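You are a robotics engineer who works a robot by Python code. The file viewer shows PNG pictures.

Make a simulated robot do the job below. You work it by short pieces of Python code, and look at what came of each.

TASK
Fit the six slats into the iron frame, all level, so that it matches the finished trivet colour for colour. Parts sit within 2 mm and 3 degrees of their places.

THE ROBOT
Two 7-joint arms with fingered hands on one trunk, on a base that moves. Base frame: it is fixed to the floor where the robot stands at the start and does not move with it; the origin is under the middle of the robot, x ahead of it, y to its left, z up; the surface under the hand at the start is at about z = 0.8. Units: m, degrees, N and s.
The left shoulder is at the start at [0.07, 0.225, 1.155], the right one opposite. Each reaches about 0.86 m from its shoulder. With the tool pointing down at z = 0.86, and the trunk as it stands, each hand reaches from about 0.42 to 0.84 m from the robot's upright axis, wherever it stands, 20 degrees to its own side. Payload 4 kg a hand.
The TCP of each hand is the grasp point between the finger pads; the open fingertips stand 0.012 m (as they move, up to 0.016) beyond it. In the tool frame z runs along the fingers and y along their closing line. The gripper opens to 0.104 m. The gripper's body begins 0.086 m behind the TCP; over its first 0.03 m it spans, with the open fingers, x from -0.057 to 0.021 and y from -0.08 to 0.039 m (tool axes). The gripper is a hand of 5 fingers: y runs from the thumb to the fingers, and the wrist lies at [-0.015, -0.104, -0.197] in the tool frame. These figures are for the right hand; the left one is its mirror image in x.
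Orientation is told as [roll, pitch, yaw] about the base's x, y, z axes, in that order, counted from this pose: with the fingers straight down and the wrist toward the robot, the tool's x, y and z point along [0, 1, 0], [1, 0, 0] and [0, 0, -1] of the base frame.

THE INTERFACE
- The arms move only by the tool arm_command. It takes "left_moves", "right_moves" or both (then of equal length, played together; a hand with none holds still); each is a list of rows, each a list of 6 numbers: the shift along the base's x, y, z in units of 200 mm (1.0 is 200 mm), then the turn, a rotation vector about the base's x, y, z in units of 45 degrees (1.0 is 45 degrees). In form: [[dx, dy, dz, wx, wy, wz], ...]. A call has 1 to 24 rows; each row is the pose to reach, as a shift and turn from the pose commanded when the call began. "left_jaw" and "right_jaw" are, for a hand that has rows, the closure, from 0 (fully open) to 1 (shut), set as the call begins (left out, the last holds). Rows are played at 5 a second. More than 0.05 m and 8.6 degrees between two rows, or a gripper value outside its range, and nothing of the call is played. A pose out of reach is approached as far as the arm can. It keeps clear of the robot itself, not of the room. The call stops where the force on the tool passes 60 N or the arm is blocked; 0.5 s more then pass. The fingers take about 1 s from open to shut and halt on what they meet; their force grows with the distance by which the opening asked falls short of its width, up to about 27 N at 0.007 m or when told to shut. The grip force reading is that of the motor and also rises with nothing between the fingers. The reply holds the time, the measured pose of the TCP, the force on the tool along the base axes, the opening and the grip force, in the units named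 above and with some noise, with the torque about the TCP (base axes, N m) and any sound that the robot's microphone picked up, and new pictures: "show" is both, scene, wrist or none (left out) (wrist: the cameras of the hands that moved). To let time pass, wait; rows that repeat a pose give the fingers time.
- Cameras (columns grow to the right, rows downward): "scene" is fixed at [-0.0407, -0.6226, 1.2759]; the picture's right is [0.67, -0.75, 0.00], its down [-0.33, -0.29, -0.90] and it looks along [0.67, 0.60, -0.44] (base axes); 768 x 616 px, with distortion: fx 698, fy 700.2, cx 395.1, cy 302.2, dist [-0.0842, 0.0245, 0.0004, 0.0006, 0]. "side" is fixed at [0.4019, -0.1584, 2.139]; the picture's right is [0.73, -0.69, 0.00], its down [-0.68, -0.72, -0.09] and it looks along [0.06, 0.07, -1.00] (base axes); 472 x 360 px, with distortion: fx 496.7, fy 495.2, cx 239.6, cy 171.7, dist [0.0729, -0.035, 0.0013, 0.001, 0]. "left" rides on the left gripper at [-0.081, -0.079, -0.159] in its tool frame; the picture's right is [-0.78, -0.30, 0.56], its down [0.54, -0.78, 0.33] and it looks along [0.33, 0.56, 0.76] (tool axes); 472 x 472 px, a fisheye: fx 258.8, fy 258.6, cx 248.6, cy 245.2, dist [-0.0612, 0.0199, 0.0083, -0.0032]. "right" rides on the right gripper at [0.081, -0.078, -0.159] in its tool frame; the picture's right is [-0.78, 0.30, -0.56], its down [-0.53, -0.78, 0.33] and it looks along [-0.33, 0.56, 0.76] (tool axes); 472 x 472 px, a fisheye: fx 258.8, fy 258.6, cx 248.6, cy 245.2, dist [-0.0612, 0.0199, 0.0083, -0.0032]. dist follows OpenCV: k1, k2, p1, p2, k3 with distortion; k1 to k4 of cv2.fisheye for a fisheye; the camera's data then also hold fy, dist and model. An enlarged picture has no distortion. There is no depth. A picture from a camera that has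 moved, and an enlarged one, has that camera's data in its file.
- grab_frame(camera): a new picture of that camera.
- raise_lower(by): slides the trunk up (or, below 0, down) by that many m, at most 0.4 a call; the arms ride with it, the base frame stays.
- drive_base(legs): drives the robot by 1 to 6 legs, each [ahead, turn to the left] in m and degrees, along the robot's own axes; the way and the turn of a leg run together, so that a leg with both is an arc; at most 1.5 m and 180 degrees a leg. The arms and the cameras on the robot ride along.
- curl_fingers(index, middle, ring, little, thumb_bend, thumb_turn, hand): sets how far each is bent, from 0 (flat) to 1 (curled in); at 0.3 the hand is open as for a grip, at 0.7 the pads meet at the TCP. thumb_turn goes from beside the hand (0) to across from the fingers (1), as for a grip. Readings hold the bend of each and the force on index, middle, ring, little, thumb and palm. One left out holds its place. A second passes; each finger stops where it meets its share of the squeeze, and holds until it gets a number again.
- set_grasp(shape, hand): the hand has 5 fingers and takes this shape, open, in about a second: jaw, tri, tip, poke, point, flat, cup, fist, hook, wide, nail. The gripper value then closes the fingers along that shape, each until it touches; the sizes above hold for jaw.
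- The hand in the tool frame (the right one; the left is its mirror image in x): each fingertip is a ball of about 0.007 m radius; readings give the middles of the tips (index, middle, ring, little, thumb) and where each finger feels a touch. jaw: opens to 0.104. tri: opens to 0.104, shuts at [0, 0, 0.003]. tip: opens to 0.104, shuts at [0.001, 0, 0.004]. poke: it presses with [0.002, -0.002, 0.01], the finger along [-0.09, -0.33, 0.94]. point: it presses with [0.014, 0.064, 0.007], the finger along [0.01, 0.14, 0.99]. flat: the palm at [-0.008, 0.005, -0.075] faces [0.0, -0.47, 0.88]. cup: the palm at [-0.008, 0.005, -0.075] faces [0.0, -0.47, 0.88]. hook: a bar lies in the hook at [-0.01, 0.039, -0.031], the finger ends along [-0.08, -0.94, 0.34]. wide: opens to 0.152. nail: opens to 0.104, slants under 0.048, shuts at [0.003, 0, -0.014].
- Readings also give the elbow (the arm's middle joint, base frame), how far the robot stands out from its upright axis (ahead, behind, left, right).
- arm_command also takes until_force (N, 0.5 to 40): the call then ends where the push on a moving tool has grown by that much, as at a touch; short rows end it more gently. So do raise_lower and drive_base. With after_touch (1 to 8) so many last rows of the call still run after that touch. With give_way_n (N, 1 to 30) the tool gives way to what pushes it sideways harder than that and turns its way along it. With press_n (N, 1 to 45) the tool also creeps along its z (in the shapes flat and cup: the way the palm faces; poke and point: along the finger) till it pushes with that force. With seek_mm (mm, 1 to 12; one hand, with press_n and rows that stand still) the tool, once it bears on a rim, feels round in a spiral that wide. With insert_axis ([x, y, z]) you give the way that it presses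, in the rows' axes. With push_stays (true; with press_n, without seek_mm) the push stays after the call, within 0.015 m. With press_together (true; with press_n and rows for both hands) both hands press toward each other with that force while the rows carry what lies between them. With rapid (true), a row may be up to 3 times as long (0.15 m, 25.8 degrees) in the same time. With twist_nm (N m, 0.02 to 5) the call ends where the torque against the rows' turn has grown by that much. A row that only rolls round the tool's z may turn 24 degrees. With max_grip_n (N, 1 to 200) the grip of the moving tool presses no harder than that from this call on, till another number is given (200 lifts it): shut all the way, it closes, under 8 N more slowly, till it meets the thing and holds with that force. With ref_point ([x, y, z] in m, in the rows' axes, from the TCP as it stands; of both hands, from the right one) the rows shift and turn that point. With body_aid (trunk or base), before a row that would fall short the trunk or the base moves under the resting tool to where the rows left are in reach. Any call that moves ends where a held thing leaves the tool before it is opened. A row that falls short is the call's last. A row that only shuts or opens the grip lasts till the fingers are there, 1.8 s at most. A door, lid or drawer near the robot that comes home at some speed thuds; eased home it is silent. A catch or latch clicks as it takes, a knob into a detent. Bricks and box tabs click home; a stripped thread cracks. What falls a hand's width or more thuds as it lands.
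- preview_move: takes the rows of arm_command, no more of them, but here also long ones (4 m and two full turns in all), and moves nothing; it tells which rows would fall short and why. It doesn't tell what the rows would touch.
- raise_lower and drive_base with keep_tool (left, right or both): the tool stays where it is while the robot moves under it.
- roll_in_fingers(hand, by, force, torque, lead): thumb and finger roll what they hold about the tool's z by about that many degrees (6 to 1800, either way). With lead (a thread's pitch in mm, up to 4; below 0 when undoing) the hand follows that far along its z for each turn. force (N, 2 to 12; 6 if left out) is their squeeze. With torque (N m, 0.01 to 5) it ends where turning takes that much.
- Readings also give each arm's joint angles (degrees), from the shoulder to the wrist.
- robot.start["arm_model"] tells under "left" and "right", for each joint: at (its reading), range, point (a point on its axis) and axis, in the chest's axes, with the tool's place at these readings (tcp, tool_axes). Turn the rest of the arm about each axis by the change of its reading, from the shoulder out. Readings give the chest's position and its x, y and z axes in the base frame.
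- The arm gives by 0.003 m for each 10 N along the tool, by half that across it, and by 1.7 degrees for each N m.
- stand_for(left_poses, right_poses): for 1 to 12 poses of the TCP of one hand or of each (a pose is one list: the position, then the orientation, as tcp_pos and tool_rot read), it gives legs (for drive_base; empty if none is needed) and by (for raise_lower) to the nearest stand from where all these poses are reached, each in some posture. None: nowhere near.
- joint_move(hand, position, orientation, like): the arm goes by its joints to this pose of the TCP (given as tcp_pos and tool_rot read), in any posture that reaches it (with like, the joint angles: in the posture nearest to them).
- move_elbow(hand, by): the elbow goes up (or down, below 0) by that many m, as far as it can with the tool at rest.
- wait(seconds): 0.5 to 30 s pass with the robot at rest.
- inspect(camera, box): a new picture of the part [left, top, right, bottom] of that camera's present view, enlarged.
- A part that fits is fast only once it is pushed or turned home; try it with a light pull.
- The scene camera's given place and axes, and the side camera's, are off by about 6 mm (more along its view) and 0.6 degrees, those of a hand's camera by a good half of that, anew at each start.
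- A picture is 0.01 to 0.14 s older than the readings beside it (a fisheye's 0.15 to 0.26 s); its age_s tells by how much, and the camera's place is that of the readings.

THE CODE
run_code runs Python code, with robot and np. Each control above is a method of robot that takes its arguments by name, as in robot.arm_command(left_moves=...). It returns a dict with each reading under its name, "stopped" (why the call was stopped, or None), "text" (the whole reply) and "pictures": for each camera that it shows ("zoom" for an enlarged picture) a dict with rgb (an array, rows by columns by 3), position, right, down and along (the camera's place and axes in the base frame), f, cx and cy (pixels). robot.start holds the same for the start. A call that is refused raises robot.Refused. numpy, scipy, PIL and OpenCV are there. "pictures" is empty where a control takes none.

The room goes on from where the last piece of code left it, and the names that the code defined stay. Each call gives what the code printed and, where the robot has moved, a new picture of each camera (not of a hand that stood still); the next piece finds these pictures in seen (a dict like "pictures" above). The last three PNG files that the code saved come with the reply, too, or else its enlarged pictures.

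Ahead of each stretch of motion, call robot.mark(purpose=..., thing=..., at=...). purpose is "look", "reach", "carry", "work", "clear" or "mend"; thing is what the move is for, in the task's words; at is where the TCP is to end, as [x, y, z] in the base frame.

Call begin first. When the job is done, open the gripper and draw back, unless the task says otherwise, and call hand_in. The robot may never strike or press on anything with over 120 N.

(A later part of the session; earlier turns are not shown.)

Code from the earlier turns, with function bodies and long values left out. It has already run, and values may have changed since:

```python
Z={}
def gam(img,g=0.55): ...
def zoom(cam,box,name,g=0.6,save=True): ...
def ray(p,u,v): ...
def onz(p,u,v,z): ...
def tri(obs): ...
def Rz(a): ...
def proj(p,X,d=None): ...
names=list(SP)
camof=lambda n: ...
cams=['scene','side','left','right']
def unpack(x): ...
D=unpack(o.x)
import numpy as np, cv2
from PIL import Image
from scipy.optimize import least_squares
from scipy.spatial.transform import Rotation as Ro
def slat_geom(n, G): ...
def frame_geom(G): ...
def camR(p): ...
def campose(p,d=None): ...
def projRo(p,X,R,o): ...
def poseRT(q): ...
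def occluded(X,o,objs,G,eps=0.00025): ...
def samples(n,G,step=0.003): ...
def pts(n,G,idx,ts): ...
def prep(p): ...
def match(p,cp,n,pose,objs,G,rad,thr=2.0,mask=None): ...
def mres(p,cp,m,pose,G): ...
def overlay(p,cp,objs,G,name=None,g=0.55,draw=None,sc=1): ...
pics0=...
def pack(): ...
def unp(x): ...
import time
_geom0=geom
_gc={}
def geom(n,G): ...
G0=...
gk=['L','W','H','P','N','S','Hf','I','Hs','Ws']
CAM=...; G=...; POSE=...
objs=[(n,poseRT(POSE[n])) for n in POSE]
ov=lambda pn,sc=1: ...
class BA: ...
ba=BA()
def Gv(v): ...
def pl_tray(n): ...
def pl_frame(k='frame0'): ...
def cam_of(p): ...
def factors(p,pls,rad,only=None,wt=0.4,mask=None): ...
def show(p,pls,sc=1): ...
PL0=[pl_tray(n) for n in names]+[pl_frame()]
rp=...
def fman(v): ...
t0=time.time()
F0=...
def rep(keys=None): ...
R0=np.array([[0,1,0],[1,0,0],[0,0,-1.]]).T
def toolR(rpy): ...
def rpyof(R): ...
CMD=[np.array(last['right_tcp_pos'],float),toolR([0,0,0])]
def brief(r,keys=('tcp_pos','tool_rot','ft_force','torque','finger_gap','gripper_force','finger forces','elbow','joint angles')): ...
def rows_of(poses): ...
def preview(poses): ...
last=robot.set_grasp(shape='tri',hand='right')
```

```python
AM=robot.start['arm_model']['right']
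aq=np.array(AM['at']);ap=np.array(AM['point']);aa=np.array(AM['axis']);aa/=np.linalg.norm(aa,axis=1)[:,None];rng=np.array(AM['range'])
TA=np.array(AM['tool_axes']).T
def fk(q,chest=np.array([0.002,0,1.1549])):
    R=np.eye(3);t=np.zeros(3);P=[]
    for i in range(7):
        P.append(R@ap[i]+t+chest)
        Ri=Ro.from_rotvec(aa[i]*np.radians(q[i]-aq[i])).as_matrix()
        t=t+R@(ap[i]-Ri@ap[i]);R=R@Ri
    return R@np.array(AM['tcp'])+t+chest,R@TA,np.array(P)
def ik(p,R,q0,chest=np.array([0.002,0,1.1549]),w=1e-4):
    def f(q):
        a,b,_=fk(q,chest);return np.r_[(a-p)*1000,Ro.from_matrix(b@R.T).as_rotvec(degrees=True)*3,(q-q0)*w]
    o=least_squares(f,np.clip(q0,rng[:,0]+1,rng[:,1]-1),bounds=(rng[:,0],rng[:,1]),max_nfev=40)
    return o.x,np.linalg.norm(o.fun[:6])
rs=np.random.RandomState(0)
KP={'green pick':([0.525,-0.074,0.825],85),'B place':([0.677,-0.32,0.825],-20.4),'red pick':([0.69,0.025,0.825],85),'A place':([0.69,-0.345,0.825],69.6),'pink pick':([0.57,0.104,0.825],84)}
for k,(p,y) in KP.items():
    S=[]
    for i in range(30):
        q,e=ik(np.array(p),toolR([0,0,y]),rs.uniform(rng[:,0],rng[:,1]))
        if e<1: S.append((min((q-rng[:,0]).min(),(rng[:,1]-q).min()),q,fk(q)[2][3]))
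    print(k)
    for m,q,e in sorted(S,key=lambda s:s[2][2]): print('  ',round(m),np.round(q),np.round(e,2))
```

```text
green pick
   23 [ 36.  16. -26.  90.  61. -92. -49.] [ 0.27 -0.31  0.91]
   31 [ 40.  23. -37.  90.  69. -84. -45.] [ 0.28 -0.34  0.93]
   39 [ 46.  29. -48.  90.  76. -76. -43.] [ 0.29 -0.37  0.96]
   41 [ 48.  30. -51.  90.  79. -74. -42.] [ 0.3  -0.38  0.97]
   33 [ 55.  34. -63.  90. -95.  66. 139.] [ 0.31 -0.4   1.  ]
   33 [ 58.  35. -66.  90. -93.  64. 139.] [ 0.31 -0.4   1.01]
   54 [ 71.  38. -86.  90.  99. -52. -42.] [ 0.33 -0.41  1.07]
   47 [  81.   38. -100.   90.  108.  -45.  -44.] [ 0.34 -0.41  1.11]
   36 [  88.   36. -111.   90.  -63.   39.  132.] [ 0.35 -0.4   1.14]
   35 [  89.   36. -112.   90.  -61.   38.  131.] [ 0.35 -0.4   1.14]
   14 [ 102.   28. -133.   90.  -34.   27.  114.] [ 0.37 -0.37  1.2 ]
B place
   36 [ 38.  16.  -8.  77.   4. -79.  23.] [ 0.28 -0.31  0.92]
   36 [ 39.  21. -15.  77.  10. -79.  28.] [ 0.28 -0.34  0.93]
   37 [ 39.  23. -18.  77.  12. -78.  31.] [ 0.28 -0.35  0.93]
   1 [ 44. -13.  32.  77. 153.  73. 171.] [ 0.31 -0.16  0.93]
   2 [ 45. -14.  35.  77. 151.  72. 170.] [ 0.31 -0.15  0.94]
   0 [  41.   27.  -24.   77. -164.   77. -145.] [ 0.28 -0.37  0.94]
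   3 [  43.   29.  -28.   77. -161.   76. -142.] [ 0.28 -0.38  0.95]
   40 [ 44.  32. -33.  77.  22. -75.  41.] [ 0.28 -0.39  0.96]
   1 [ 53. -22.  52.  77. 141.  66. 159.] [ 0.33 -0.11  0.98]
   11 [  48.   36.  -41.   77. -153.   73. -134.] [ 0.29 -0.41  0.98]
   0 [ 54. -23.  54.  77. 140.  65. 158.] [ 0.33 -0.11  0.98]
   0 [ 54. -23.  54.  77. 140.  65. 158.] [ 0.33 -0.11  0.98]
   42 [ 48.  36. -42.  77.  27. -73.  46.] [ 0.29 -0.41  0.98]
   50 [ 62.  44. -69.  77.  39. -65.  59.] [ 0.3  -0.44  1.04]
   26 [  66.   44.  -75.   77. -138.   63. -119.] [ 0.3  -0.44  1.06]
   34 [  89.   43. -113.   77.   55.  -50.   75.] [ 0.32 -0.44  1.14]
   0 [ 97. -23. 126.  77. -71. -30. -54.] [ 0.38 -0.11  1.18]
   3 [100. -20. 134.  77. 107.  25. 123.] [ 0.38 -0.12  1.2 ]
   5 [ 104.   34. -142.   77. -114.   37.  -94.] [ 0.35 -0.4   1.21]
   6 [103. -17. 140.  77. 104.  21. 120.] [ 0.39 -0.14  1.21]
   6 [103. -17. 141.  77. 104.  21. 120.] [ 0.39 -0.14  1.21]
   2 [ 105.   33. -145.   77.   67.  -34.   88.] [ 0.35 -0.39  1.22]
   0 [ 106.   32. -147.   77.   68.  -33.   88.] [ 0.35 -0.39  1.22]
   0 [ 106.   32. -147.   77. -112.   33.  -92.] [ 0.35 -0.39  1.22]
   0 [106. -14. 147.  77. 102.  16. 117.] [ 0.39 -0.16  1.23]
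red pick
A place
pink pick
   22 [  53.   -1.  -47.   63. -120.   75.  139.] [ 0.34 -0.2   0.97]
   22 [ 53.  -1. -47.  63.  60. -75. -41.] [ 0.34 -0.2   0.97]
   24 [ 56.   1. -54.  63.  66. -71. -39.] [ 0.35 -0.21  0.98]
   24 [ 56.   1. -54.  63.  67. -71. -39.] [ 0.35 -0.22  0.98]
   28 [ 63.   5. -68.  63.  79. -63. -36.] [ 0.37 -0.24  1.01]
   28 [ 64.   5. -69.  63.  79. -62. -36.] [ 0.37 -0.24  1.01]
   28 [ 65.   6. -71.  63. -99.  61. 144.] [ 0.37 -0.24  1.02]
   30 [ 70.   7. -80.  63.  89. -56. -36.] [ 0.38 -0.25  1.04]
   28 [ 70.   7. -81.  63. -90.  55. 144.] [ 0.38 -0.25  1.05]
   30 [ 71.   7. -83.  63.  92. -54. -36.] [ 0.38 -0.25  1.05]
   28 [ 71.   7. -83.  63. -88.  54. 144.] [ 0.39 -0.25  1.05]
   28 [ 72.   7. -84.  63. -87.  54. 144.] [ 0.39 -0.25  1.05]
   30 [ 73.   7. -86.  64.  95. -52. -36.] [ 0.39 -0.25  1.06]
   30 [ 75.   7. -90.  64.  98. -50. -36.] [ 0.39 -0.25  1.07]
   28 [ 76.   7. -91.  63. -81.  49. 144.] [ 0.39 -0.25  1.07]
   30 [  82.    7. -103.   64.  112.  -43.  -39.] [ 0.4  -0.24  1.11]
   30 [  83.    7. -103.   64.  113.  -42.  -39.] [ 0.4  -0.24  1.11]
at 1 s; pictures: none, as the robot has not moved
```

```python
# slot of each slat in frame axes (a,b) and heading of the slat's far end relative to the frame
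SLOT={'green':(0,0,-90),'red':(0,-1,0),'white':(-1,0,-90),'blue':(0,1,0),'yellow':(1,0,-90),'pink':(0,0,0)}
order=['green','red','white','blue','yellow','pink']
def slot_pose(n,v=None,fk_='frame0'):
    v=v or ba.v;f=v[fk_];g=Gv(v);a,b,h=SLOT[n]
    return Rz(f[3]+h),f[:3]+Rz(f[3])@np.array([a*g['P'],b*g['P'],g['Hs']])
def grip_pose(pose,s=-0.022,dz=0.0165):
    R,t=pose;return t+R@np.array([s,0,dz]),R@toolR([0,0,90])
def ik3(p,R,q0,q3):
    def f(q):
        a,b,_=fk(q);return np.r_[(a-p)*1000,Ro.from_matrix(b@R.T).as_rotvec(degrees=True)*3,(q[2]-q3)*.1]
    o=least_squares(f,q0,bounds=(rng[:,0],rng[:,1]));return o.x,np.linalg.norm(o.fun[:6])
for n in order:
    for nm,pose,q0 in(('pick',pl_tray(n)[2](ba.v),[88,30,-111,70,117,-39,-48]),('place',slot_pose(n),[89,43,-113,77,70,-50,40])):
        p,R=grip_pose(pose);q,e=ik3(p,R,np.array(q0,float),-120)
        print(n,nm,p,rpyof(R).round(1),q.round(),round(e,1),fk(q)[2][3].round(2))
p,R=grip_pose(pl_tray('green')[2](ba.v));q1,e=ik3(p+[0,0,.075],R,np.array([88,30,-111,70,117,-39,-48.]),-115)
q0=np.array(last['right_joint angles'])
for t in np.linspace(0,1,9):
    a,b,P=fk(q0+(q1-q0)*t);print(a.round(3),rpyof(b).round(),P[3].round(2),P[5].round(2))
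print(q1)
```

```text
green pick [ 0.4788 -0.0698  0.8235] [ 0.   0.  85.2] [  94.   37. -120.  101.  114.  -30.  -41.] 0.0 [ 0.34 -0.41  1.16]
green place [ 0.693  -0.2768  0.8263] [  0.    0.  -20.4] [  93.   35. -120.   74.   59.  -49.   80.] 0.0 [ 0.35 -0.4   1.16]
red pick [0.6449 0.0287 0.8235] [ 0.   0.  85.3] [  87.    3. -120.   41.  149.  -50.  -71.] 0.0 [ 0.4  -0.23  1.13]
red place [ 0.6495 -0.3308  0.8263] [ 0.   0.  69.6] [  88.   39. -120.   44.  153.  -59.  -87.] 0.0 [ 0.34 -0.42  1.14]
white pick [ 0.5596 -0.005   0.8235] [ 0.   0.  88.2] [  93.   20. -120.   76.  136.  -37.  -60.] 0.0 [ 0.39 -0.32  1.16]
white place [ 0.652  -0.2615  0.8263] [  0.    0.  -20.4] [  94.   39. -120.   86.   53.  -54.   88.] 0.0 [ 0.34 -0.42  1.16]
blue pick [0.5883 0.0656 0.8235] [ 0.   0.  84.9] [  91.    7. -120.   62.  140.  -37.  -56.] 0.0 [ 0.4  -0.25  1.15]
blue place [ 0.68   -0.2487  0.8263] [ 0.   0.  69.6] [  87.   29. -120.   41.  153.  -56.  -81.] 0.0 [ 0.37 -0.37  1.13]
yellow pick [ 0.63   -0.0564  0.8235] [ 0.   0.  81.5] [  90.   19. -120.   59.  145.  -44.  -68.] 0.0 [ 0.39 -0.31  1.15]
yellow place [ 0.7341 -0.2921  0.8263] [  0.    0.  -20.4] [  91.   30. -120.   59.   69.  -44.   69.] 0.0 [ 0.37 -0.37  1.15]
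pink pick [0.5272 0.1093 0.8235] [ 0.   0.  83.7] [  93.    6. -120.   76.  123.  -28.  -34.] 0.0 [ 0.4  -0.24  1.16]
pink place [ 0.6648 -0.2898  0.8263] [ 0.   0.  69.6] [  88.   35. -120.   44.  153.  -57.  -84.] 0.0 [ 0.35 -0.4   1.13]
[ 0.47  -0.254  1.116] [ 0. -0.  0.] [ 0.13 -0.46  1.38] [ 0.36 -0.27  1.31]
[ 0.465 -0.33   1.111] [ 7. -1. -3.] [ 0.08 -0.51  1.33] [ 0.35 -0.36  1.3 ]
[ 0.46  -0.364  1.077] [15. -2. -2.] [ 0.06 -0.54  1.26] [ 0.35 -0.43  1.26]
[ 0.466 -0.35   1.033] [23. -3.  5.] [ 0.07 -0.55  1.2 ] [ 0.36 -0.45  1.2 ]
[ 0.479 -0.296  0.993] [27. -6. 17.] [ 0.11 -0.55  1.14] [ 0.39 -0.43  1.15]
[ 0.488 -0.218  0.965] [ 27. -10.  32.] [ 0.16 -0.54  1.11] [ 0.43 -0.38  1.11]
[ 0.486 -0.14   0.944] [ 21. -13.  50.] [ 0.23 -0.51  1.11] [ 0.46 -0.3   1.1 ]
[ 0.478 -0.085  0.922] [ 11. -10.  68.] [ 0.29 -0.47  1.14] [ 0.48 -0.23  1.09]
[ 0.479 -0.07   0.899] [-0.  0. 85.] [ 0.33 -0.43  1.2 ] [ 0.48 -0.18  1.1 ]
[ 101.0053   40.5206 -115.      105.3239  115.9117  -38.0868  -36.4433]
at 1 s; pictures: none, as the robot has not moved
```

```python
p,R=grip_pose(pl_tray('green')[2](ba.v))
robot.mark(purpose='reach',thing='green slat',at=p.tolist())
pre=p+[0,0,.075]
last=robot.joint_move(hand='right',position=pre.tolist(),orientation=rpyof(R).tolist(),like=q1.tolist())
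CMD=[pre,R];brief(last);print(pre,rpyof(R),last['chest position'],last['trunk travel left (down, up)'],last['left_tcp_pos'])
```

```text
t 5.2 stopped None {'tcp_pos': [0.4796, -0.0706, 0.899], 'tool_rot': [-0.1, 0.1, 85.2], 'ft_force': [0.1, -0.6, 0.0], 'torque': [0.01, 0.01, -0.03], 'finger_gap': 0.102, 'gripper_force': 0.1, 'finger forces': [0.0, 0.0, 0.1, 0.1, 0.1, 0.0], 'elbow': [0.3296, -0.4312, 1.1781], 'joint angles': [96.2, 41.6, -109.1, 104.7, 111.4, -41.6, -34.4]}
[ 0.4788 -0.0698  0.8985] [ 0.      0.     85.1924] [-0.0, -0.0003, 1.1567] [-0.65, 0.29] [0.5956, 0.1322, 1.117]
at 5 s; pictures: scene, right, side
```

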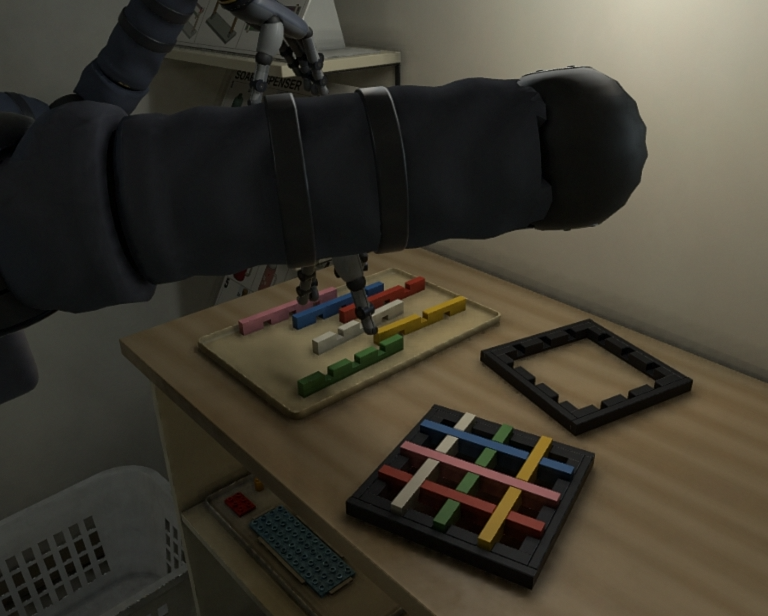

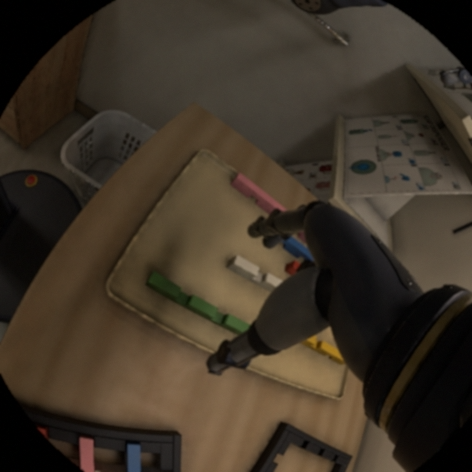

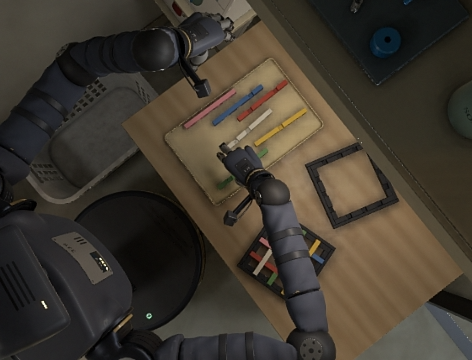

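```python
from matplotlib.path import Path as MPath
```

```text
Traceback (most recent call last):
  File "code15", line 2, in <module>
    from matplotlib.path import Path as MPath
ModuleNotFoundError: No module named 'matplotlib'
at 5 s; pictures: none, as the robot has not moved
```

```python
KF=np.array([[258.8,0,248.6],[0,258.6,245.2],[0,0,1]]);DF=np.array([-0.0612,0.0199,0.0083,-0.0032])
def rawpix(p,X):
    R,o=campose(p);Y=(np.atleast_2d(X)-o)@R
    if p['cam'] in('right','left'):
        r=np.hypot(Y[:,0],Y[:,1]);th=np.arctan2(r,Y[:,2]);td=th*(1+DF[0]*th**2+DF[1]*th**4+DF[2]*th**6+DF[3]*th**8)
        return np.stack([248.6+258.8*td*Y[:,0]/r,245.2+258.6*td*Y[:,1]/r],1)
    q=robot.start['pictures'][p['cam']];K=np.array([[q['f'],0,q['cx']],[0,q['fy'],q['cy']],[0,0,1]])
    return cv2.projectPoints(Y,np.zeros(3),np.zeros(3),K,np.array(q['dist']))[0][:,0]
def polymask(p,poly):
    im=np.zeros((472,472),np.uint8);cv2.fillPoly(im,[np.array(poly,np.int32)],1)
    yy,xx=np.mgrid[:472,:472];im[np.hypot(xx-248.6,yy-245.2)>275]=1
    def m(X,u):
        q=np.clip(np.round(np.nan_to_num(rawpix(p,X))).astype(int),0,471);return im[q[:,1],q[:,0]]>0
    return m
OPENPOLY=[(244,228),(270,208),(315,196),(360,215),(425,285),(472,278),(472,472),(400,472),(358,400),(358,372),(330,338),(280,356),(245,372),(215,380),(202,362),(222,338),(248,326),(275,285),(305,262),(290,250),(262,252)]
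nshot=0
def shots(cam,boxes,tag):
    global nshot;out=[];key=None
    if cam in('right','left'):
        nshot+=1;key='shot%d'%nshot;ba.var(key,np.zeros(6),[.0003]*3+[np.radians(.06)]*3)
    for i,b in enumerate(boxes):
        p=robot.inspect(camera=cam,box=[int(x) for x in b])['pictures']['zoom'];p['cam']=cam;p['shot']=key;Z['%s_%d'%(tag,i)]=p;out.append(p)
    return out
A1=shots('right',[[135,255,255,350],[215,160,325,300],[240,400,360,472],[285,315,360,380]],'g_pre')
print([(p['position'],p['age_s']) for p in A1])
# the start pictures of the right camera get a shot error of their own, too
ba.var('shot0',np.zeros(6),[.0003]*3+[np.radians(.06)]*3)
for pn in pics0:
    if Z[pn]['cam']=='right': Z[pn]['shot']='shot0'
Image.fromarray(np.hstack([show(p,PL0) for p in A1[:3]])).save('o1.png')
```

```text
[(array([ 0.3928, -0.1394,  1.0569]), 0.23), (array([ 0.3928, -0.1394,  1.0569]), 0.23), (array([ 0.3928, -0.1394,  1.0569]), 0.23), (array([ 0.3928, -0.1394,  1.0569]), 0.23)]
at 5 s; pictures: o1.png
```

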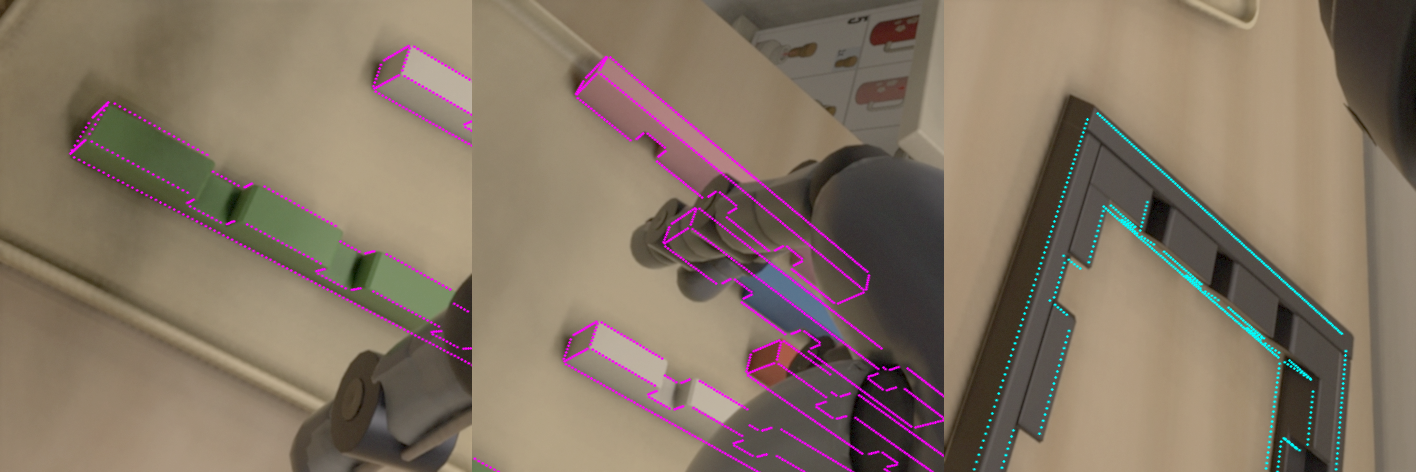

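```python
for rad in(3.0,2.0,1.2,0.8):
    F1=sum([factors(p,PL0,rad,mask=polymask(p,OPENPOLY)) for p in A1],[])
    if rad>2.5: print(ba.solve(F1,free=['cam_right'],it=4,c=3))
    else:
        if rad<1.5: F0=sum([factors(Z[pn],PL0,rad if camof(pn)!='scene' else rad*.6) for pn in pics0],[])
        print(ba.solve(F0+F1,it=4))
rep();rep(['shot0','shot1'])
Image.fromarray(np.hstack([show(p,PL0) for p in A1[:3]])).save('o1.png')
```

```text
(761, 0.442655593930816)
(11645, 0.27393885260321993)
(11733, 0.26999553859039305)
(11632, 0.2669399349068141)
cam_scene [ 3.61 -4.89  6.4   0.05 -0.    0.4 ] +- [1.46 1.58 1.16 0.02 0.11 0.06]
cam_side [-0.27  0.35  0.78  0.09  0.2   0.04] +- [2.66 2.88 2.07 0.13 0.11 0.13]
cam_left [ 3.38 -0.39  4.95  0.05 -0.26 -0.16] +- [1.16 0.98 1.53 0.1  0.12 0.1 ]
cam_right [ 0.35 -0.03 -7.14  0.26  0.26  0.32] +- [0.98 0.71 1.34 0.09 0.07 0.1 ]
{'L': 166.94, 'W': 11.87, 'H': 19.42, 'P': 43.86, 'N': 13.0, 'S': 187.1, 'Hf': 16.15, 'I': 143.41, 'Hs': 5.2, 'Ws': 12.9}
zt [0.8068] +- [0.0018]
tray_green [ 0.5014 -0.0717 -4.7164] +- [0.0005 0.0005 0.1317]
tray_white [ 0.5823 -0.0056 -1.6695] +- [0.0006 0.0007 0.1319]
tray_yellow [ 0.6526 -0.0595 -8.3911] +- [0.0006 0.0007 0.1316]
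tray_red [ 0.6676  0.0272 -4.5957] +- [0.0007 0.0008 0.1341]
tray_blue [ 0.6109  0.0638 -5.0219] +- [0.0007 0.0007 0.1352]
tray_pink [ 0.5497  0.107  -6.2051] +- [0.0008 0.0007 0.137 ]
frame0 [  0.6865  -0.2974   0.8044 -20.336 ] +- [0.0007 0.0008 0.0018 0.1274]
shot0 [-0.08  0.06  0.05  0.08 -0.01 -0.17] +- [0.29 0.29 0.28 0.05 0.05 0.05]
shot1 [ 0.09 -0.06 -0.11 -0.06  0.02  0.19] +- [0.29 0.29 0.28 0.05 0.05 0.05]
at 5 s; pictures: o1.png
```

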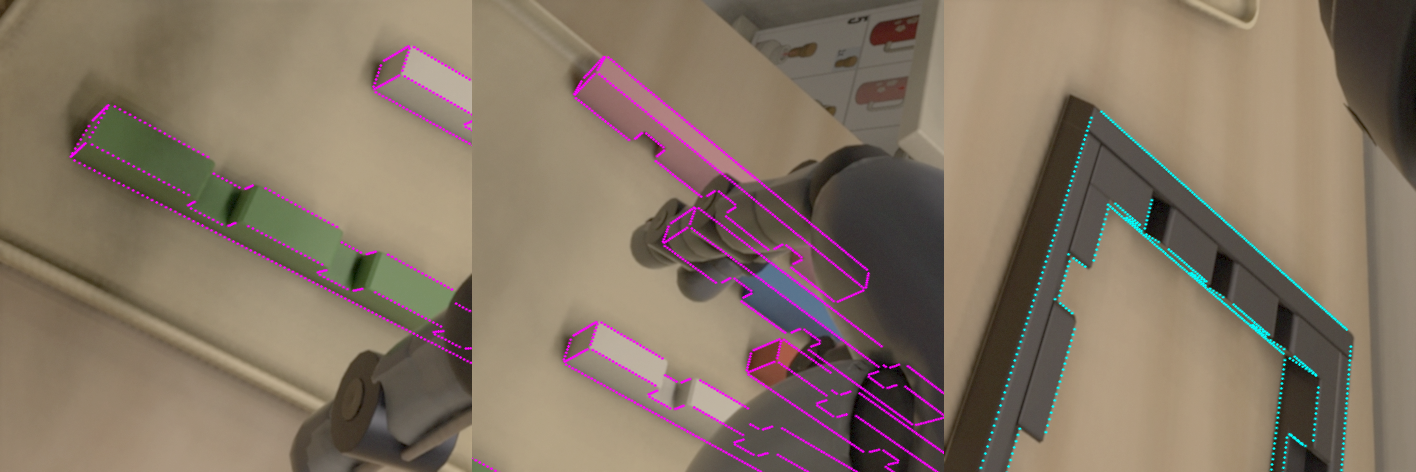

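```python
def meas(r=None):
    r=r or last;return np.array(r['right_tcp_pos'],float),toolR(r['right_tool_rot'])
def tips(r=None):
    r=r or last;p,R=meas(r);return np.array(r['right_fingertips'])@R.T+p
def showtips(p,im=None,r=None,rad=0.007):
    im=gam(p['rgb'],.5).copy() if im is None else im;cp=cam_of(p)[1](ba.v)
    for X in tips(r)[[0,1,4]]:
        d=X-cp[1];d/=np.linalg.norm(d);a=np.cross(d,[0,0,1]);a/=np.linalg.norm(a);b=np.cross(d,a)
        for t in np.linspace(0,2*np.pi,40):
            u,v=projRo(p,X+rad*(a*np.cos(t)+b*np.sin(t)),*cp)[0]
            if abs(u)<3000 and abs(v)<3000: cv2.circle(im,(int(u*16),int(v*16)),14,(255,255,0),-1,cv2.LINE_AA,4)
    return im
print(last['right_fingertips'])
S1=shots('scene',[[275,250,403,352]],'tips')
B1=shots('right',[[190,315,270,395],[235,190,315,270]],'tipsr')
Lf=shots('left',[[380,290,472,390]],'tipsl')
Image.fromarray(showtips(S1[0])).save('o1.png')
Image.fromarray(np.hstack([showtips(p) for p in B1+Lf])).save('o2.png')
```

```text
[[0.0092, 0.0587, 0.0019], [-0.0087, 0.0593, 0.0044], [-0.025, -0.0068, -0.0549], [-0.0355, -0.0084, -0.0624], [-0.0006, -0.0596, 0.0019]]
at 5 s; pictures: o1.png, o2.png
```

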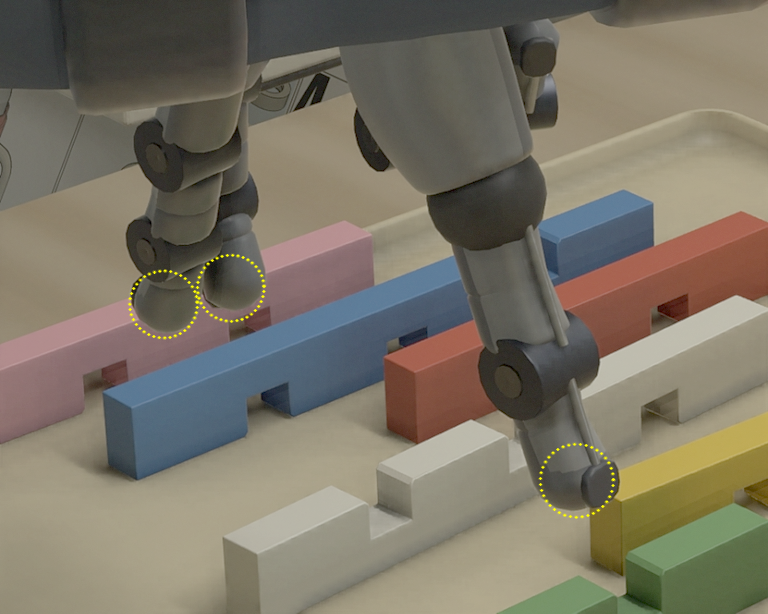

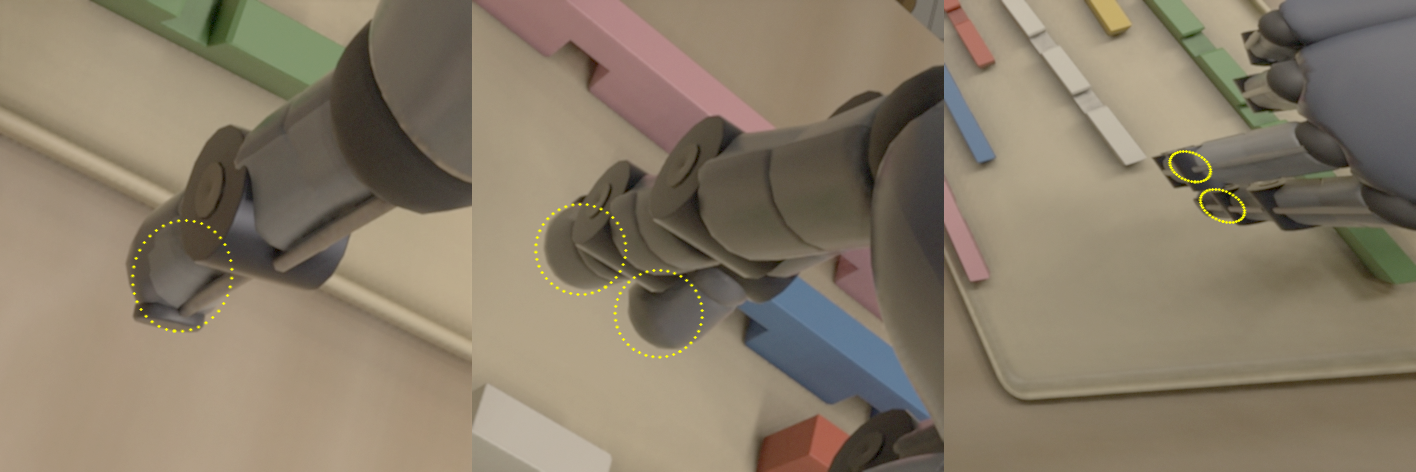

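```python
from scipy.spatial.transform import Slerp
def path(way,step=0.035,astep=7.5,nmin=3,ease=True):
    """rows along a rounded path through way=[(p,R),...], starting at the commanded pose"""
    W=[tuple(CMD)]+list(way);P=[];Q=[]
    for (a,Ra),(b,Rb) in zip(W,W[1:]):
        sl=Slerp([0,1],Ro.from_matrix([Ra,Rb]))
        m=max(2,int(200*max(np.linalg.norm(b-a)/step,Ro.from_matrix(Rb@Ra.T).magnitude()*57.3/astep)/10))
        for t in np.linspace(0,1,m,endpoint=False): P.append(a+(b-a)*t);Q.append(sl(t).as_matrix())
    P.append(W[-1][0]);Q.append(W[-1][1]);P=np.array(P)
    rv=np.array([Ro.from_matrix(q@CMD[1].T).as_rotvec(degrees=True) for q in Q]);X=np.c_[P,rv]
    if len(way)>1:
        k=12;Xp=np.r_[2*X[0]-X[k:0:-1],X,2*X[-1]-X[-2:-k-2:-1]];X=np.array([Xp[i:i+2*k+1].mean(0) for i in range(len(X))])
    d=np.maximum(np.linalg.norm(np.diff(X[:,:3],axis=0),axis=1)/step,np.linalg.norm(np.diff(X[:,3:],axis=0),axis=1)/astep);s=np.r_[0,np.cumsum(d)]+np.arange(len(X))*1e-9
    n=max(nmin,int(np.ceil(s[-1]))+(2 if ease and s[-1]>1.5 else 0))
    wv=np.ones(n)
    if ease and n>2: wv[0]=0.55;wv[-1]=0.35;wv[-2]=0.75
    ss=np.cumsum(wv)/wv.sum()*s[-1]
    Y=np.array([np.interp(ss,s,X[:,i]) for i in range(6)]).T
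    return [(y[:3],Ro.from_rotvec(y[3:],degrees=True).as_matrix()@CMD[1]) for y in Y]
LOG=[]
def play(poses,**kw):
    global last,CMD
    last=robot.arm_command(right_moves=[[float(x) for x in r] for r in rows_of(poses)],**kw);LOG.append(last['text'])
    CMD=[poses[-1][0].copy(),poses[-1][1].copy()] if not last['stopped'] else list(meas())
    brief(last);return last
def comp(p,R):
    """command that brings the measured pose to (p,R), given the present tracking error"""
    mp,mR=meas();return p+(CMD[0]-mp),R@mR.T@CMD[1]
p,R=grip_pose(pl_tray('green')[2](ba.v));print(p,rpyof(R))
robot.mark(purpose='reach',thing='green slat',at=p.tolist())
play(path([(p,R)],step=0.02),right_jaw=0.72)
print(last['right_fingertips'])
```

```text
[ 0.4795 -0.0699  0.8233] [ 0.      0.     85.2836]
t 6.9 stopped None {'tcp_pos': [0.4791, -0.0703, 0.823], 'tool_rot': [-0.1, 0.0, 85.2], 'ft_force': [0.5, 0.3, 0.3], 'torque': [0.01, -0.03, 0.0], 'finger_gap': 0.0293, 'gripper_force': 0.0, 'finger forces': [0.0, 0.0, 0.0, 0.1, 0.0, 0.0], 'elbow': [0.3398, -0.4182, 1.1411], 'joint angles': [89.6, 39.1, -113.2, 100.8, 108.9, -34.5, -38.3]}
[[0.0093, 0.0193, 0.004], [-0.0089, 0.0216, 0.0042], [-0.0241, -0.0073, -0.0565], [-0.0355, -0.0084, -0.0624], [-0.0001, -0.0213, 0.0036]]
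at 7 s; pictures: scene, right, side
```

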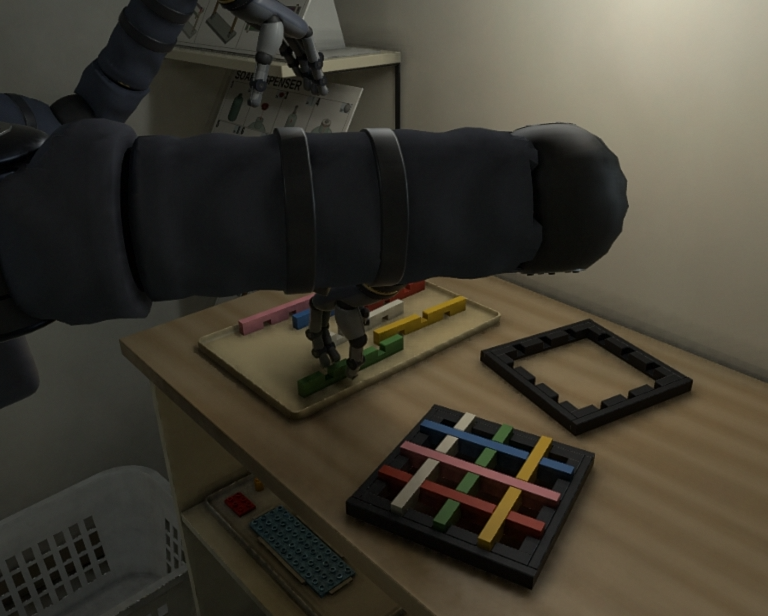

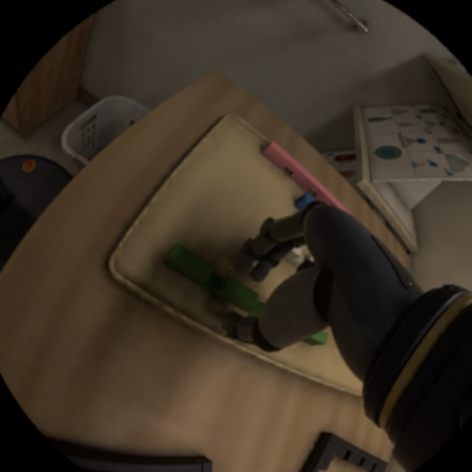

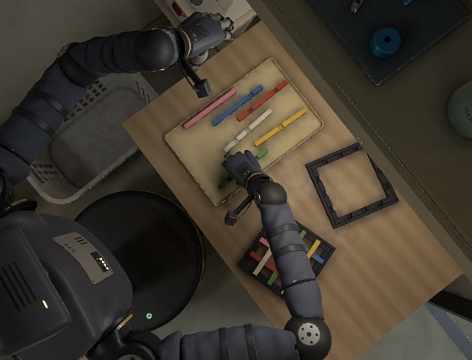

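```python
HALFPOLY=[(230,262),(258,218),(300,205),(320,196),(360,215),(425,285),(472,278),(472,472),(400,472),(358,400),(358,372),(334,335),(327,326),(300,343),(270,356),(230,342),(218,318),(235,308),(258,314),(272,288),(250,283)]
A2=shots('right',[[160,232,270,342],[275,300,355,380],[250,130,350,230],[290,410,400,472]],'g_at')
S2=shots('scene',[[288,305,416,407]],'g_ats')
for rad in(1.5,0.8):
    F2=sum([factors(p,PL0,rad,mask=polymask(p,HALFPOLY)) for p in A2],[])
    print(ba.solve(F0+F1+F2,it=4))
rep();rep(['shot0','shot1',A2[0]['shot']])
Image.fromarray(np.hstack([showtips(A2[0],show(A2[0],PL0))]+[show(p,PL0) for p in A2[1:3]])).save('o1.png')
Image.fromarray(showtips(S2[0],show(S2[0],PL0))).save('o2.png')
hold=lambda n=1:[(CMD[0].copy(),CMD[1].copy())]*n
play(hold(1),right_jaw=1.0,max_grip_n=12)
print(last['text'])
```

```text
(11918, 0.2739323804158146)
(11891, 0.27113213832364397)
cam_scene [ 3.92 -4.55  5.5   0.04 -0.01  0.39] +- [1.44 1.57 1.11 0.02 0.11 0.06]
cam_side [-0.33  0.27 -0.04  0.08  0.21  0.04] +- [2.66 2.87 2.03 0.12 0.11 0.13]
cam_left [ 3.51 -0.39  4.96  0.05 -0.25 -0.17] +- [1.15 0.97 1.52 0.1  0.12 0.1 ]
cam_right [ 0.57  0.27 -7.2   0.28  0.29  0.33] +- [0.97 0.69 1.33 0.08 0.07 0.1 ]
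{'L': 167.07, 'W': 11.88, 'H': 19.45, 'P': 43.9, 'N': 13.01, 'S': 187.27, 'Hf': 16.16, 'I': 143.54, 'Hs': 5.2, 'Ws': 12.91}
zt [0.8063] +- [0.0018]
tray_green [ 0.5014 -0.072  -4.7184] +- [0.0005 0.0005 0.1313]
tray_white [ 0.5823 -0.0058 -1.6723] +- [0.0006 0.0006 0.1316]
tray_yellow [ 0.6527 -0.0598 -8.395 ] +- [0.0006 0.0007 0.1313]
tray_red [ 0.6677  0.0269 -4.5971] +- [0.0007 0.0008 0.1339]
tray_blue [ 0.6109  0.0636 -5.0269] +- [0.0007 0.0007 0.1349]
tray_pink [ 0.5496  0.1068 -6.2134] +- [0.0007 0.0006 0.1364]
frame0 [  0.6866  -0.2979   0.804  -20.3351] +- [0.0007 0.0008 0.0018 0.1272]
shot0 [-0.13  0.09  0.1   0.06 -0.02 -0.18] +- [0.29 0.29 0.28 0.05 0.05 0.04]
shot1 [-0.24 -0.03 -0.17 -0.08 -0.04  0.2 ] +- [0.25 0.25 0.24 0.04 0.05 0.04]
shot4 [ 0.38 -0.05  0.01  0.03  0.08  0.01] +- [0.26 0.25 0.25 0.05 0.05 0.04]
t 8.2 stopped None {'tcp_pos': [0.4792, -0.0703, 0.8227], 'tool_rot': [0.0, 0.1, 85.1], 'ft_force': [0.4, 0.9, 0.2], 'torque': [0.0, 0.01, 0.03], 'finger_gap': 0.0087, 'gripper_force': 12.0, 'finger forces': [1.7, 2.4, 0.0, 0.0, 4.1, 0.0], 'elbow': [0.3398, -0.4182, 1.1411], 'joint angles': [89.5, 39.1, -113.3, 100.8, 108.8, -34.5, -38.3]}
t: 8.2
left_tcp_pos: [0.5956, 0.1322, 1.1172]
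left_tool_rot: [0.0, 0.0, 0.0]
left_ft_force: [0.3, -0.1, 0.0]
left_mean force: [0.16, -0.14, 0.29]
left_torque: [-0.01, 0.02, 0.01]
left_finger_gap: 0.1038
left_gripper_force: 0.0
left_shape: jaw
left_bend: [0.3, 0.3, 0.3, 0.3, 0.3, 0.97]
left_finger forces: [0.1, 0.1, 0.1, 0.1, 0.0, 0.0]
left_fingertips: [[-0.0055, 0.0577, 0.0029], [0.0115, 0.0585, 0.0045], [0.0283, 0.0606, -0.0007], [0.043, 0.057, -0.019], [0.0003, -0.0593, 0.0022]]
left_joint angles: [73.8, 18.5, -34.6, 96.1, 37.5, -115.4, 39.0]
left_elbow: [0.3775, 0.3198, 1.081]
right_tcp_pos: [0.4792, -0.0703, 0.8227]
right_tool_rot: [0.0, 0.1, 85.1]
right_ft_force: [0.4, 0.9, 0.2]
right_mean force: [-0.05, 0.12, 0.27]
right_torque: [0.0, 0.01, 0.03]
right_finger_gap: 0.0087
right_gripper_force: 12.0
right_shape: tri
right_bend: [0.67, 0.67, 0.95, 0.96, 0.66, 1.0]
right_finger forces: [1.7, 2.4, 0.0, 0.0, 4.1, 0.0]
right_fingertips: [[0.0094, 0.0103, 0.0039], [-0.0097, 0.0111, 0.0039], [-0.0248, -0.007, -0.0542], [-0.0355, -0.0084, -0.0624], [0.0004, -0.0133, 0.0032]]
right_touch: [[0.0094, 0.0053, 0.0039], [-0.0076, 0.0051, 0.0038], -, -, [0.0005, -0.0073, 0.0037]]
right_joint angles: [89.5, 39.1, -113.3, 100.8, 108.8, -34.5, -38.3]
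right_elbow: [0.3398, -0.4182, 1.1411]
right joints allow a turn about the tool's z of: [10.0, -150.0]
trunk travel left (down, up): [-0.65, 0.29]
robot x, y, heading: [-0.0, -0.0007, -0.1]
stands out: [0.672, 0.27, 0.394, 0.496]
chest position: [0.0007, -0.0011, 1.1531]
chest axes: [[1.0, 0.0, -0.0002], [0.0, 1.0, 0.0001], [0.0002, -0.0001, 1.0]]
at 8 s; pictures: scene, right, side, o1.png, o2.png
```

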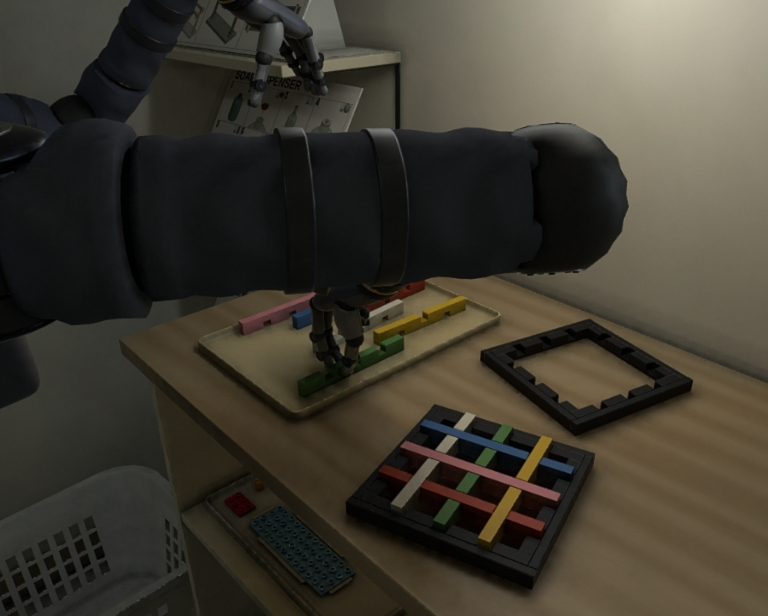

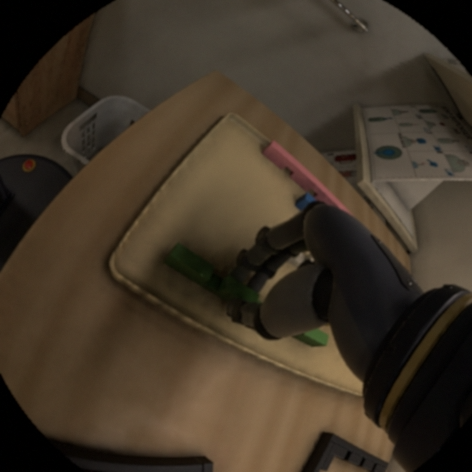

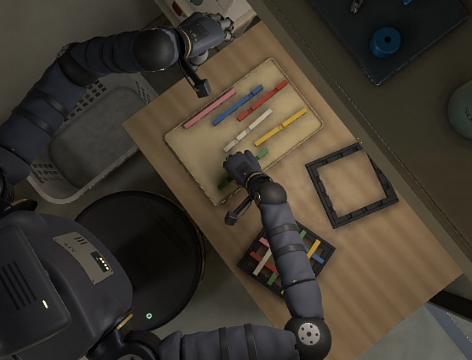

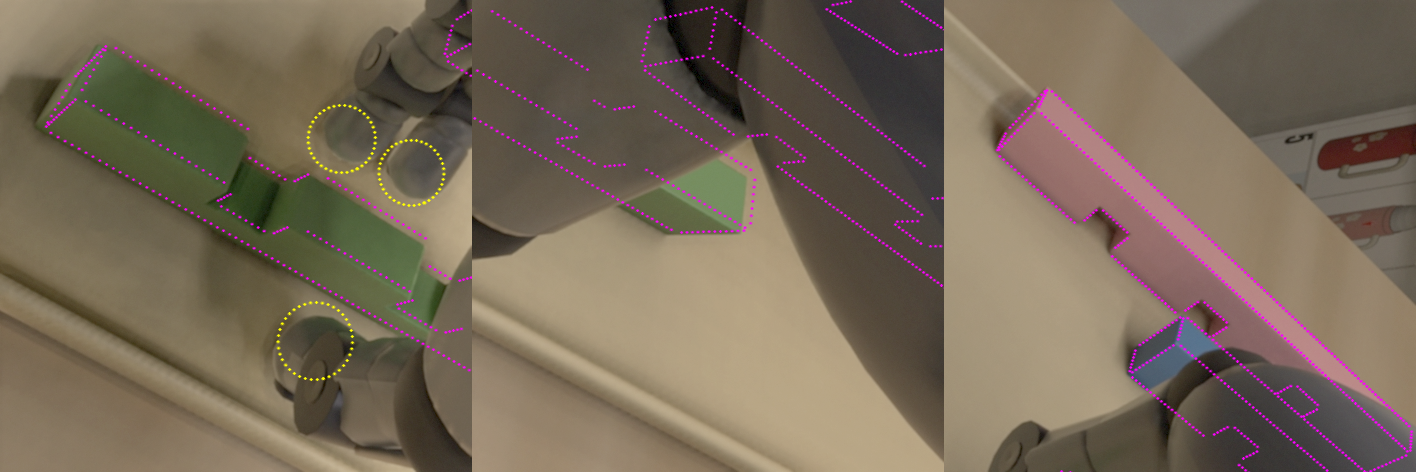

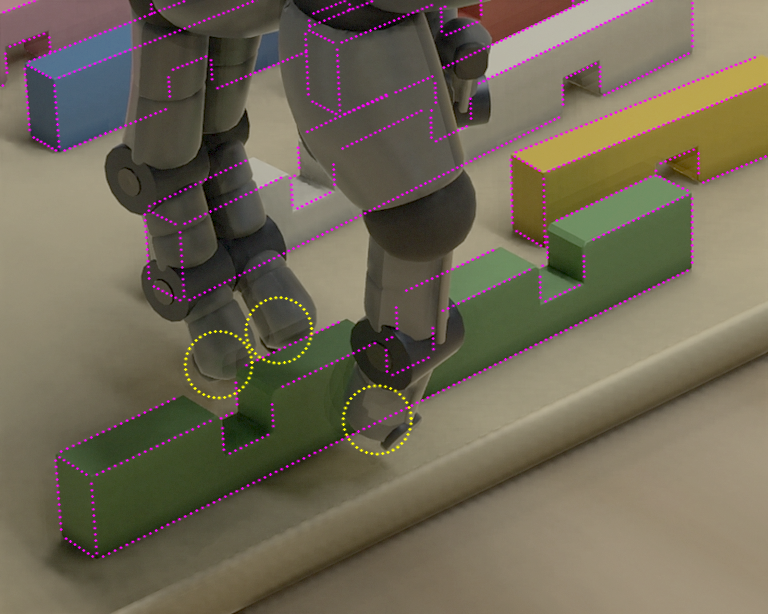

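```python
SH=[.0007]*3+[np.radians(.15)]*3
for k in ba.v:
    if k.startswith('shot'): ba.sg[k]=np.array(SH)
def shots(cam,boxes,tag):
    global nshot;out=[];key=None
    if cam in('right','left'):
        nshot+=1;key='shot%d'%nshot;ba.var(key,np.zeros(6),SH)
    for i,b in enumerate(boxes):
        p=robot.inspect(camera=cam,box=[int(x) for x in b])['pictures']['zoom'];p['cam']=cam;p['shot']=key;Z['%s_%d'%(tag,i)]=p;out.append(p)
    return out
for rad in(2.0,1.2,0.8):
    F2=sum([factors(p,PL0,rad,mask=polymask(p,HALFPOLY)) for p in A2],[]);F1=sum([factors(p,PL0,rad,mask=polymask(p,OPENPOLY)) for p in A1],[])
    print(ba.solve(F0+F1+F2,it=4))
rep();rep(['shot0','shot1',A2[0]['shot']])
SHUTPOLY=[(218,290),(226,262),(255,226),(300,205),(320,196),(360,215),(425,285),(472,278),(472,472),(400,472),(358,400),(358,372),(334,335),(328,325),(300,337),(272,346),(228,326),(223,303),(240,298),(257,301),(258,290),(245,286)]
def pl_free(n,key,pose,sg=(.003,.003,.003,3,3,3)):
    R,t=pose;ba.var(key,np.zeros(6),sg)
    return (n,[key],lambda v:(R@Ro.from_rotvec(v[key][3:],degrees=True).as_matrix(),t+R@v[key][:3]))
def inhand(pose,r=None):
    p,R=meas(r);return R.T@pose[0],R.T@(pose[1]-p)
def fromhand(h,tool=None):
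    p,R=tool or meas();return R@h[0],p+R@h[1]
def pr_h(h): print('in hand',np.round(h[1]*1000,2),np.round(Ro.from_matrix(toolR([0,0,90])@h[0]).as_euler('xyz',degrees=True),2))
A3=shots('right',[[160,232,270,342],[275,300,355,380],[250,130,350,230],[290,410,400,472]],'g_shut')
S3=shots('scene',[[288,305,416,407]],'g_shuts')
ph=pl_free('green','h_g0',pl_tray('green')[2](ba.v));PL=[ph]+PL0[1:]
for rad in(2.5,1.5,0.8):
    F3=sum([factors(p,PL,rad,mask=polymask(p,SHUTPOLY)) for p in A3],[])+factors(S3[0],PL,rad,only=['green'])
    print(ba.solve(F3,free=['h_g0',A3[0]['shot']],it=4))
rep(['h_g0',A3[0]['shot']]);Hh=inhand(ph[2](ba.v));pr_h(Hh)
Image.fromarray(np.hstack([show(p,PL) for p in A2[:0]+A3[:3]])).save('o1.png')
Image.fromarray(show(S3[0],PL)).save('o2.png')
Image.fromarray(np.hstack([show(p,PL0) for p in A2[:3]])).save('o3.png')
```

```text
(12105, 0.27275749320918297)
(12065, 0.2697050406537801)
(12026, 0.2669838041139395)
cam_scene [ 3.88 -4.63  5.57  0.03 -0.    0.4 ] +- [1.56 1.59 1.34 0.02 0.12 0.06]
cam_side [-0.33 -0.05  0.78  0.04  0.22  0.04] +- [2.67 2.89 2.15 0.13 0.12 0.13]
cam_left [ 4.11 -0.2   4.8   0.07 -0.25 -0.17] +- [1.22 1.07 1.58 0.1  0.12 0.1 ]
cam_right [ 1.11 -0.22 -7.03  0.16  0.19  0.26] +- [1.06 0.84 1.43 0.11 0.1  0.12]
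{'L': 166.93, 'W': 11.87, 'H': 19.43, 'P': 43.86, 'N': 13.0, 'S': 187.09, 'Hf': 16.15, 'I': 143.42, 'Hs': 5.19, 'Ws': 12.91}
zt [0.8065] +- [0.0018]
tray_green [ 0.5011 -0.0724 -4.7521] +- [0.0007 0.0007 0.1328]
tray_white [ 0.5819 -0.0063 -1.6932] +- [0.0008 0.0008 0.1339]
tray_yellow [ 0.6522 -0.0602 -8.4193] +- [0.0008 0.0009 0.1336]
tray_red [ 0.6672  0.0264 -4.6112] +- [0.0009 0.001  0.1361]
tray_blue [ 0.6105  0.0631 -5.0403] +- [0.0009 0.0009 0.1371]
tray_pink [ 0.5493  0.1063 -6.234 ] +- [0.0009 0.0009 0.1388]
frame0 [  0.6861  -0.2981   0.8041 -20.3322] +- [0.0009 0.001  0.0018 0.1294]
shot0 [-0.33  0.26  0.05  0.12  0.05 -0.17] +- [0.63 0.65 0.57 0.09 0.09 0.09]
shot1 [-0.4   0.3  -0.56 -0.   -0.06  0.3 ] +- [0.53 0.5  0.47 0.09 0.1  0.09]
shot4 [ 0.84 -0.57  0.19 -0.04  0.09 -0.01] +- [0.54 0.5  0.49 0.09 0.1  0.09]
(645, 0.6203417475911354)
(624, 0.6086538894488216)
(619, 0.5485190288976639)
h_g0 [-0.0008 -0.0017  0.0009 -0.4871 -0.0736 -0.6808] +- [0.0002 0.0002 0.0002 0.4482 0.1092 0.1038]
shot5 [ 0.79 -0.29 -0.65 -0.06 -0.01 -0.2 ] +- [0.31 0.27 0.21 0.04 0.06 0.03]
in hand [-21.13  -1.88  15.33] [-0.39 -0.08 -0.53]
at 8 s; pictures: o1.png, o2.png, o3.png
```

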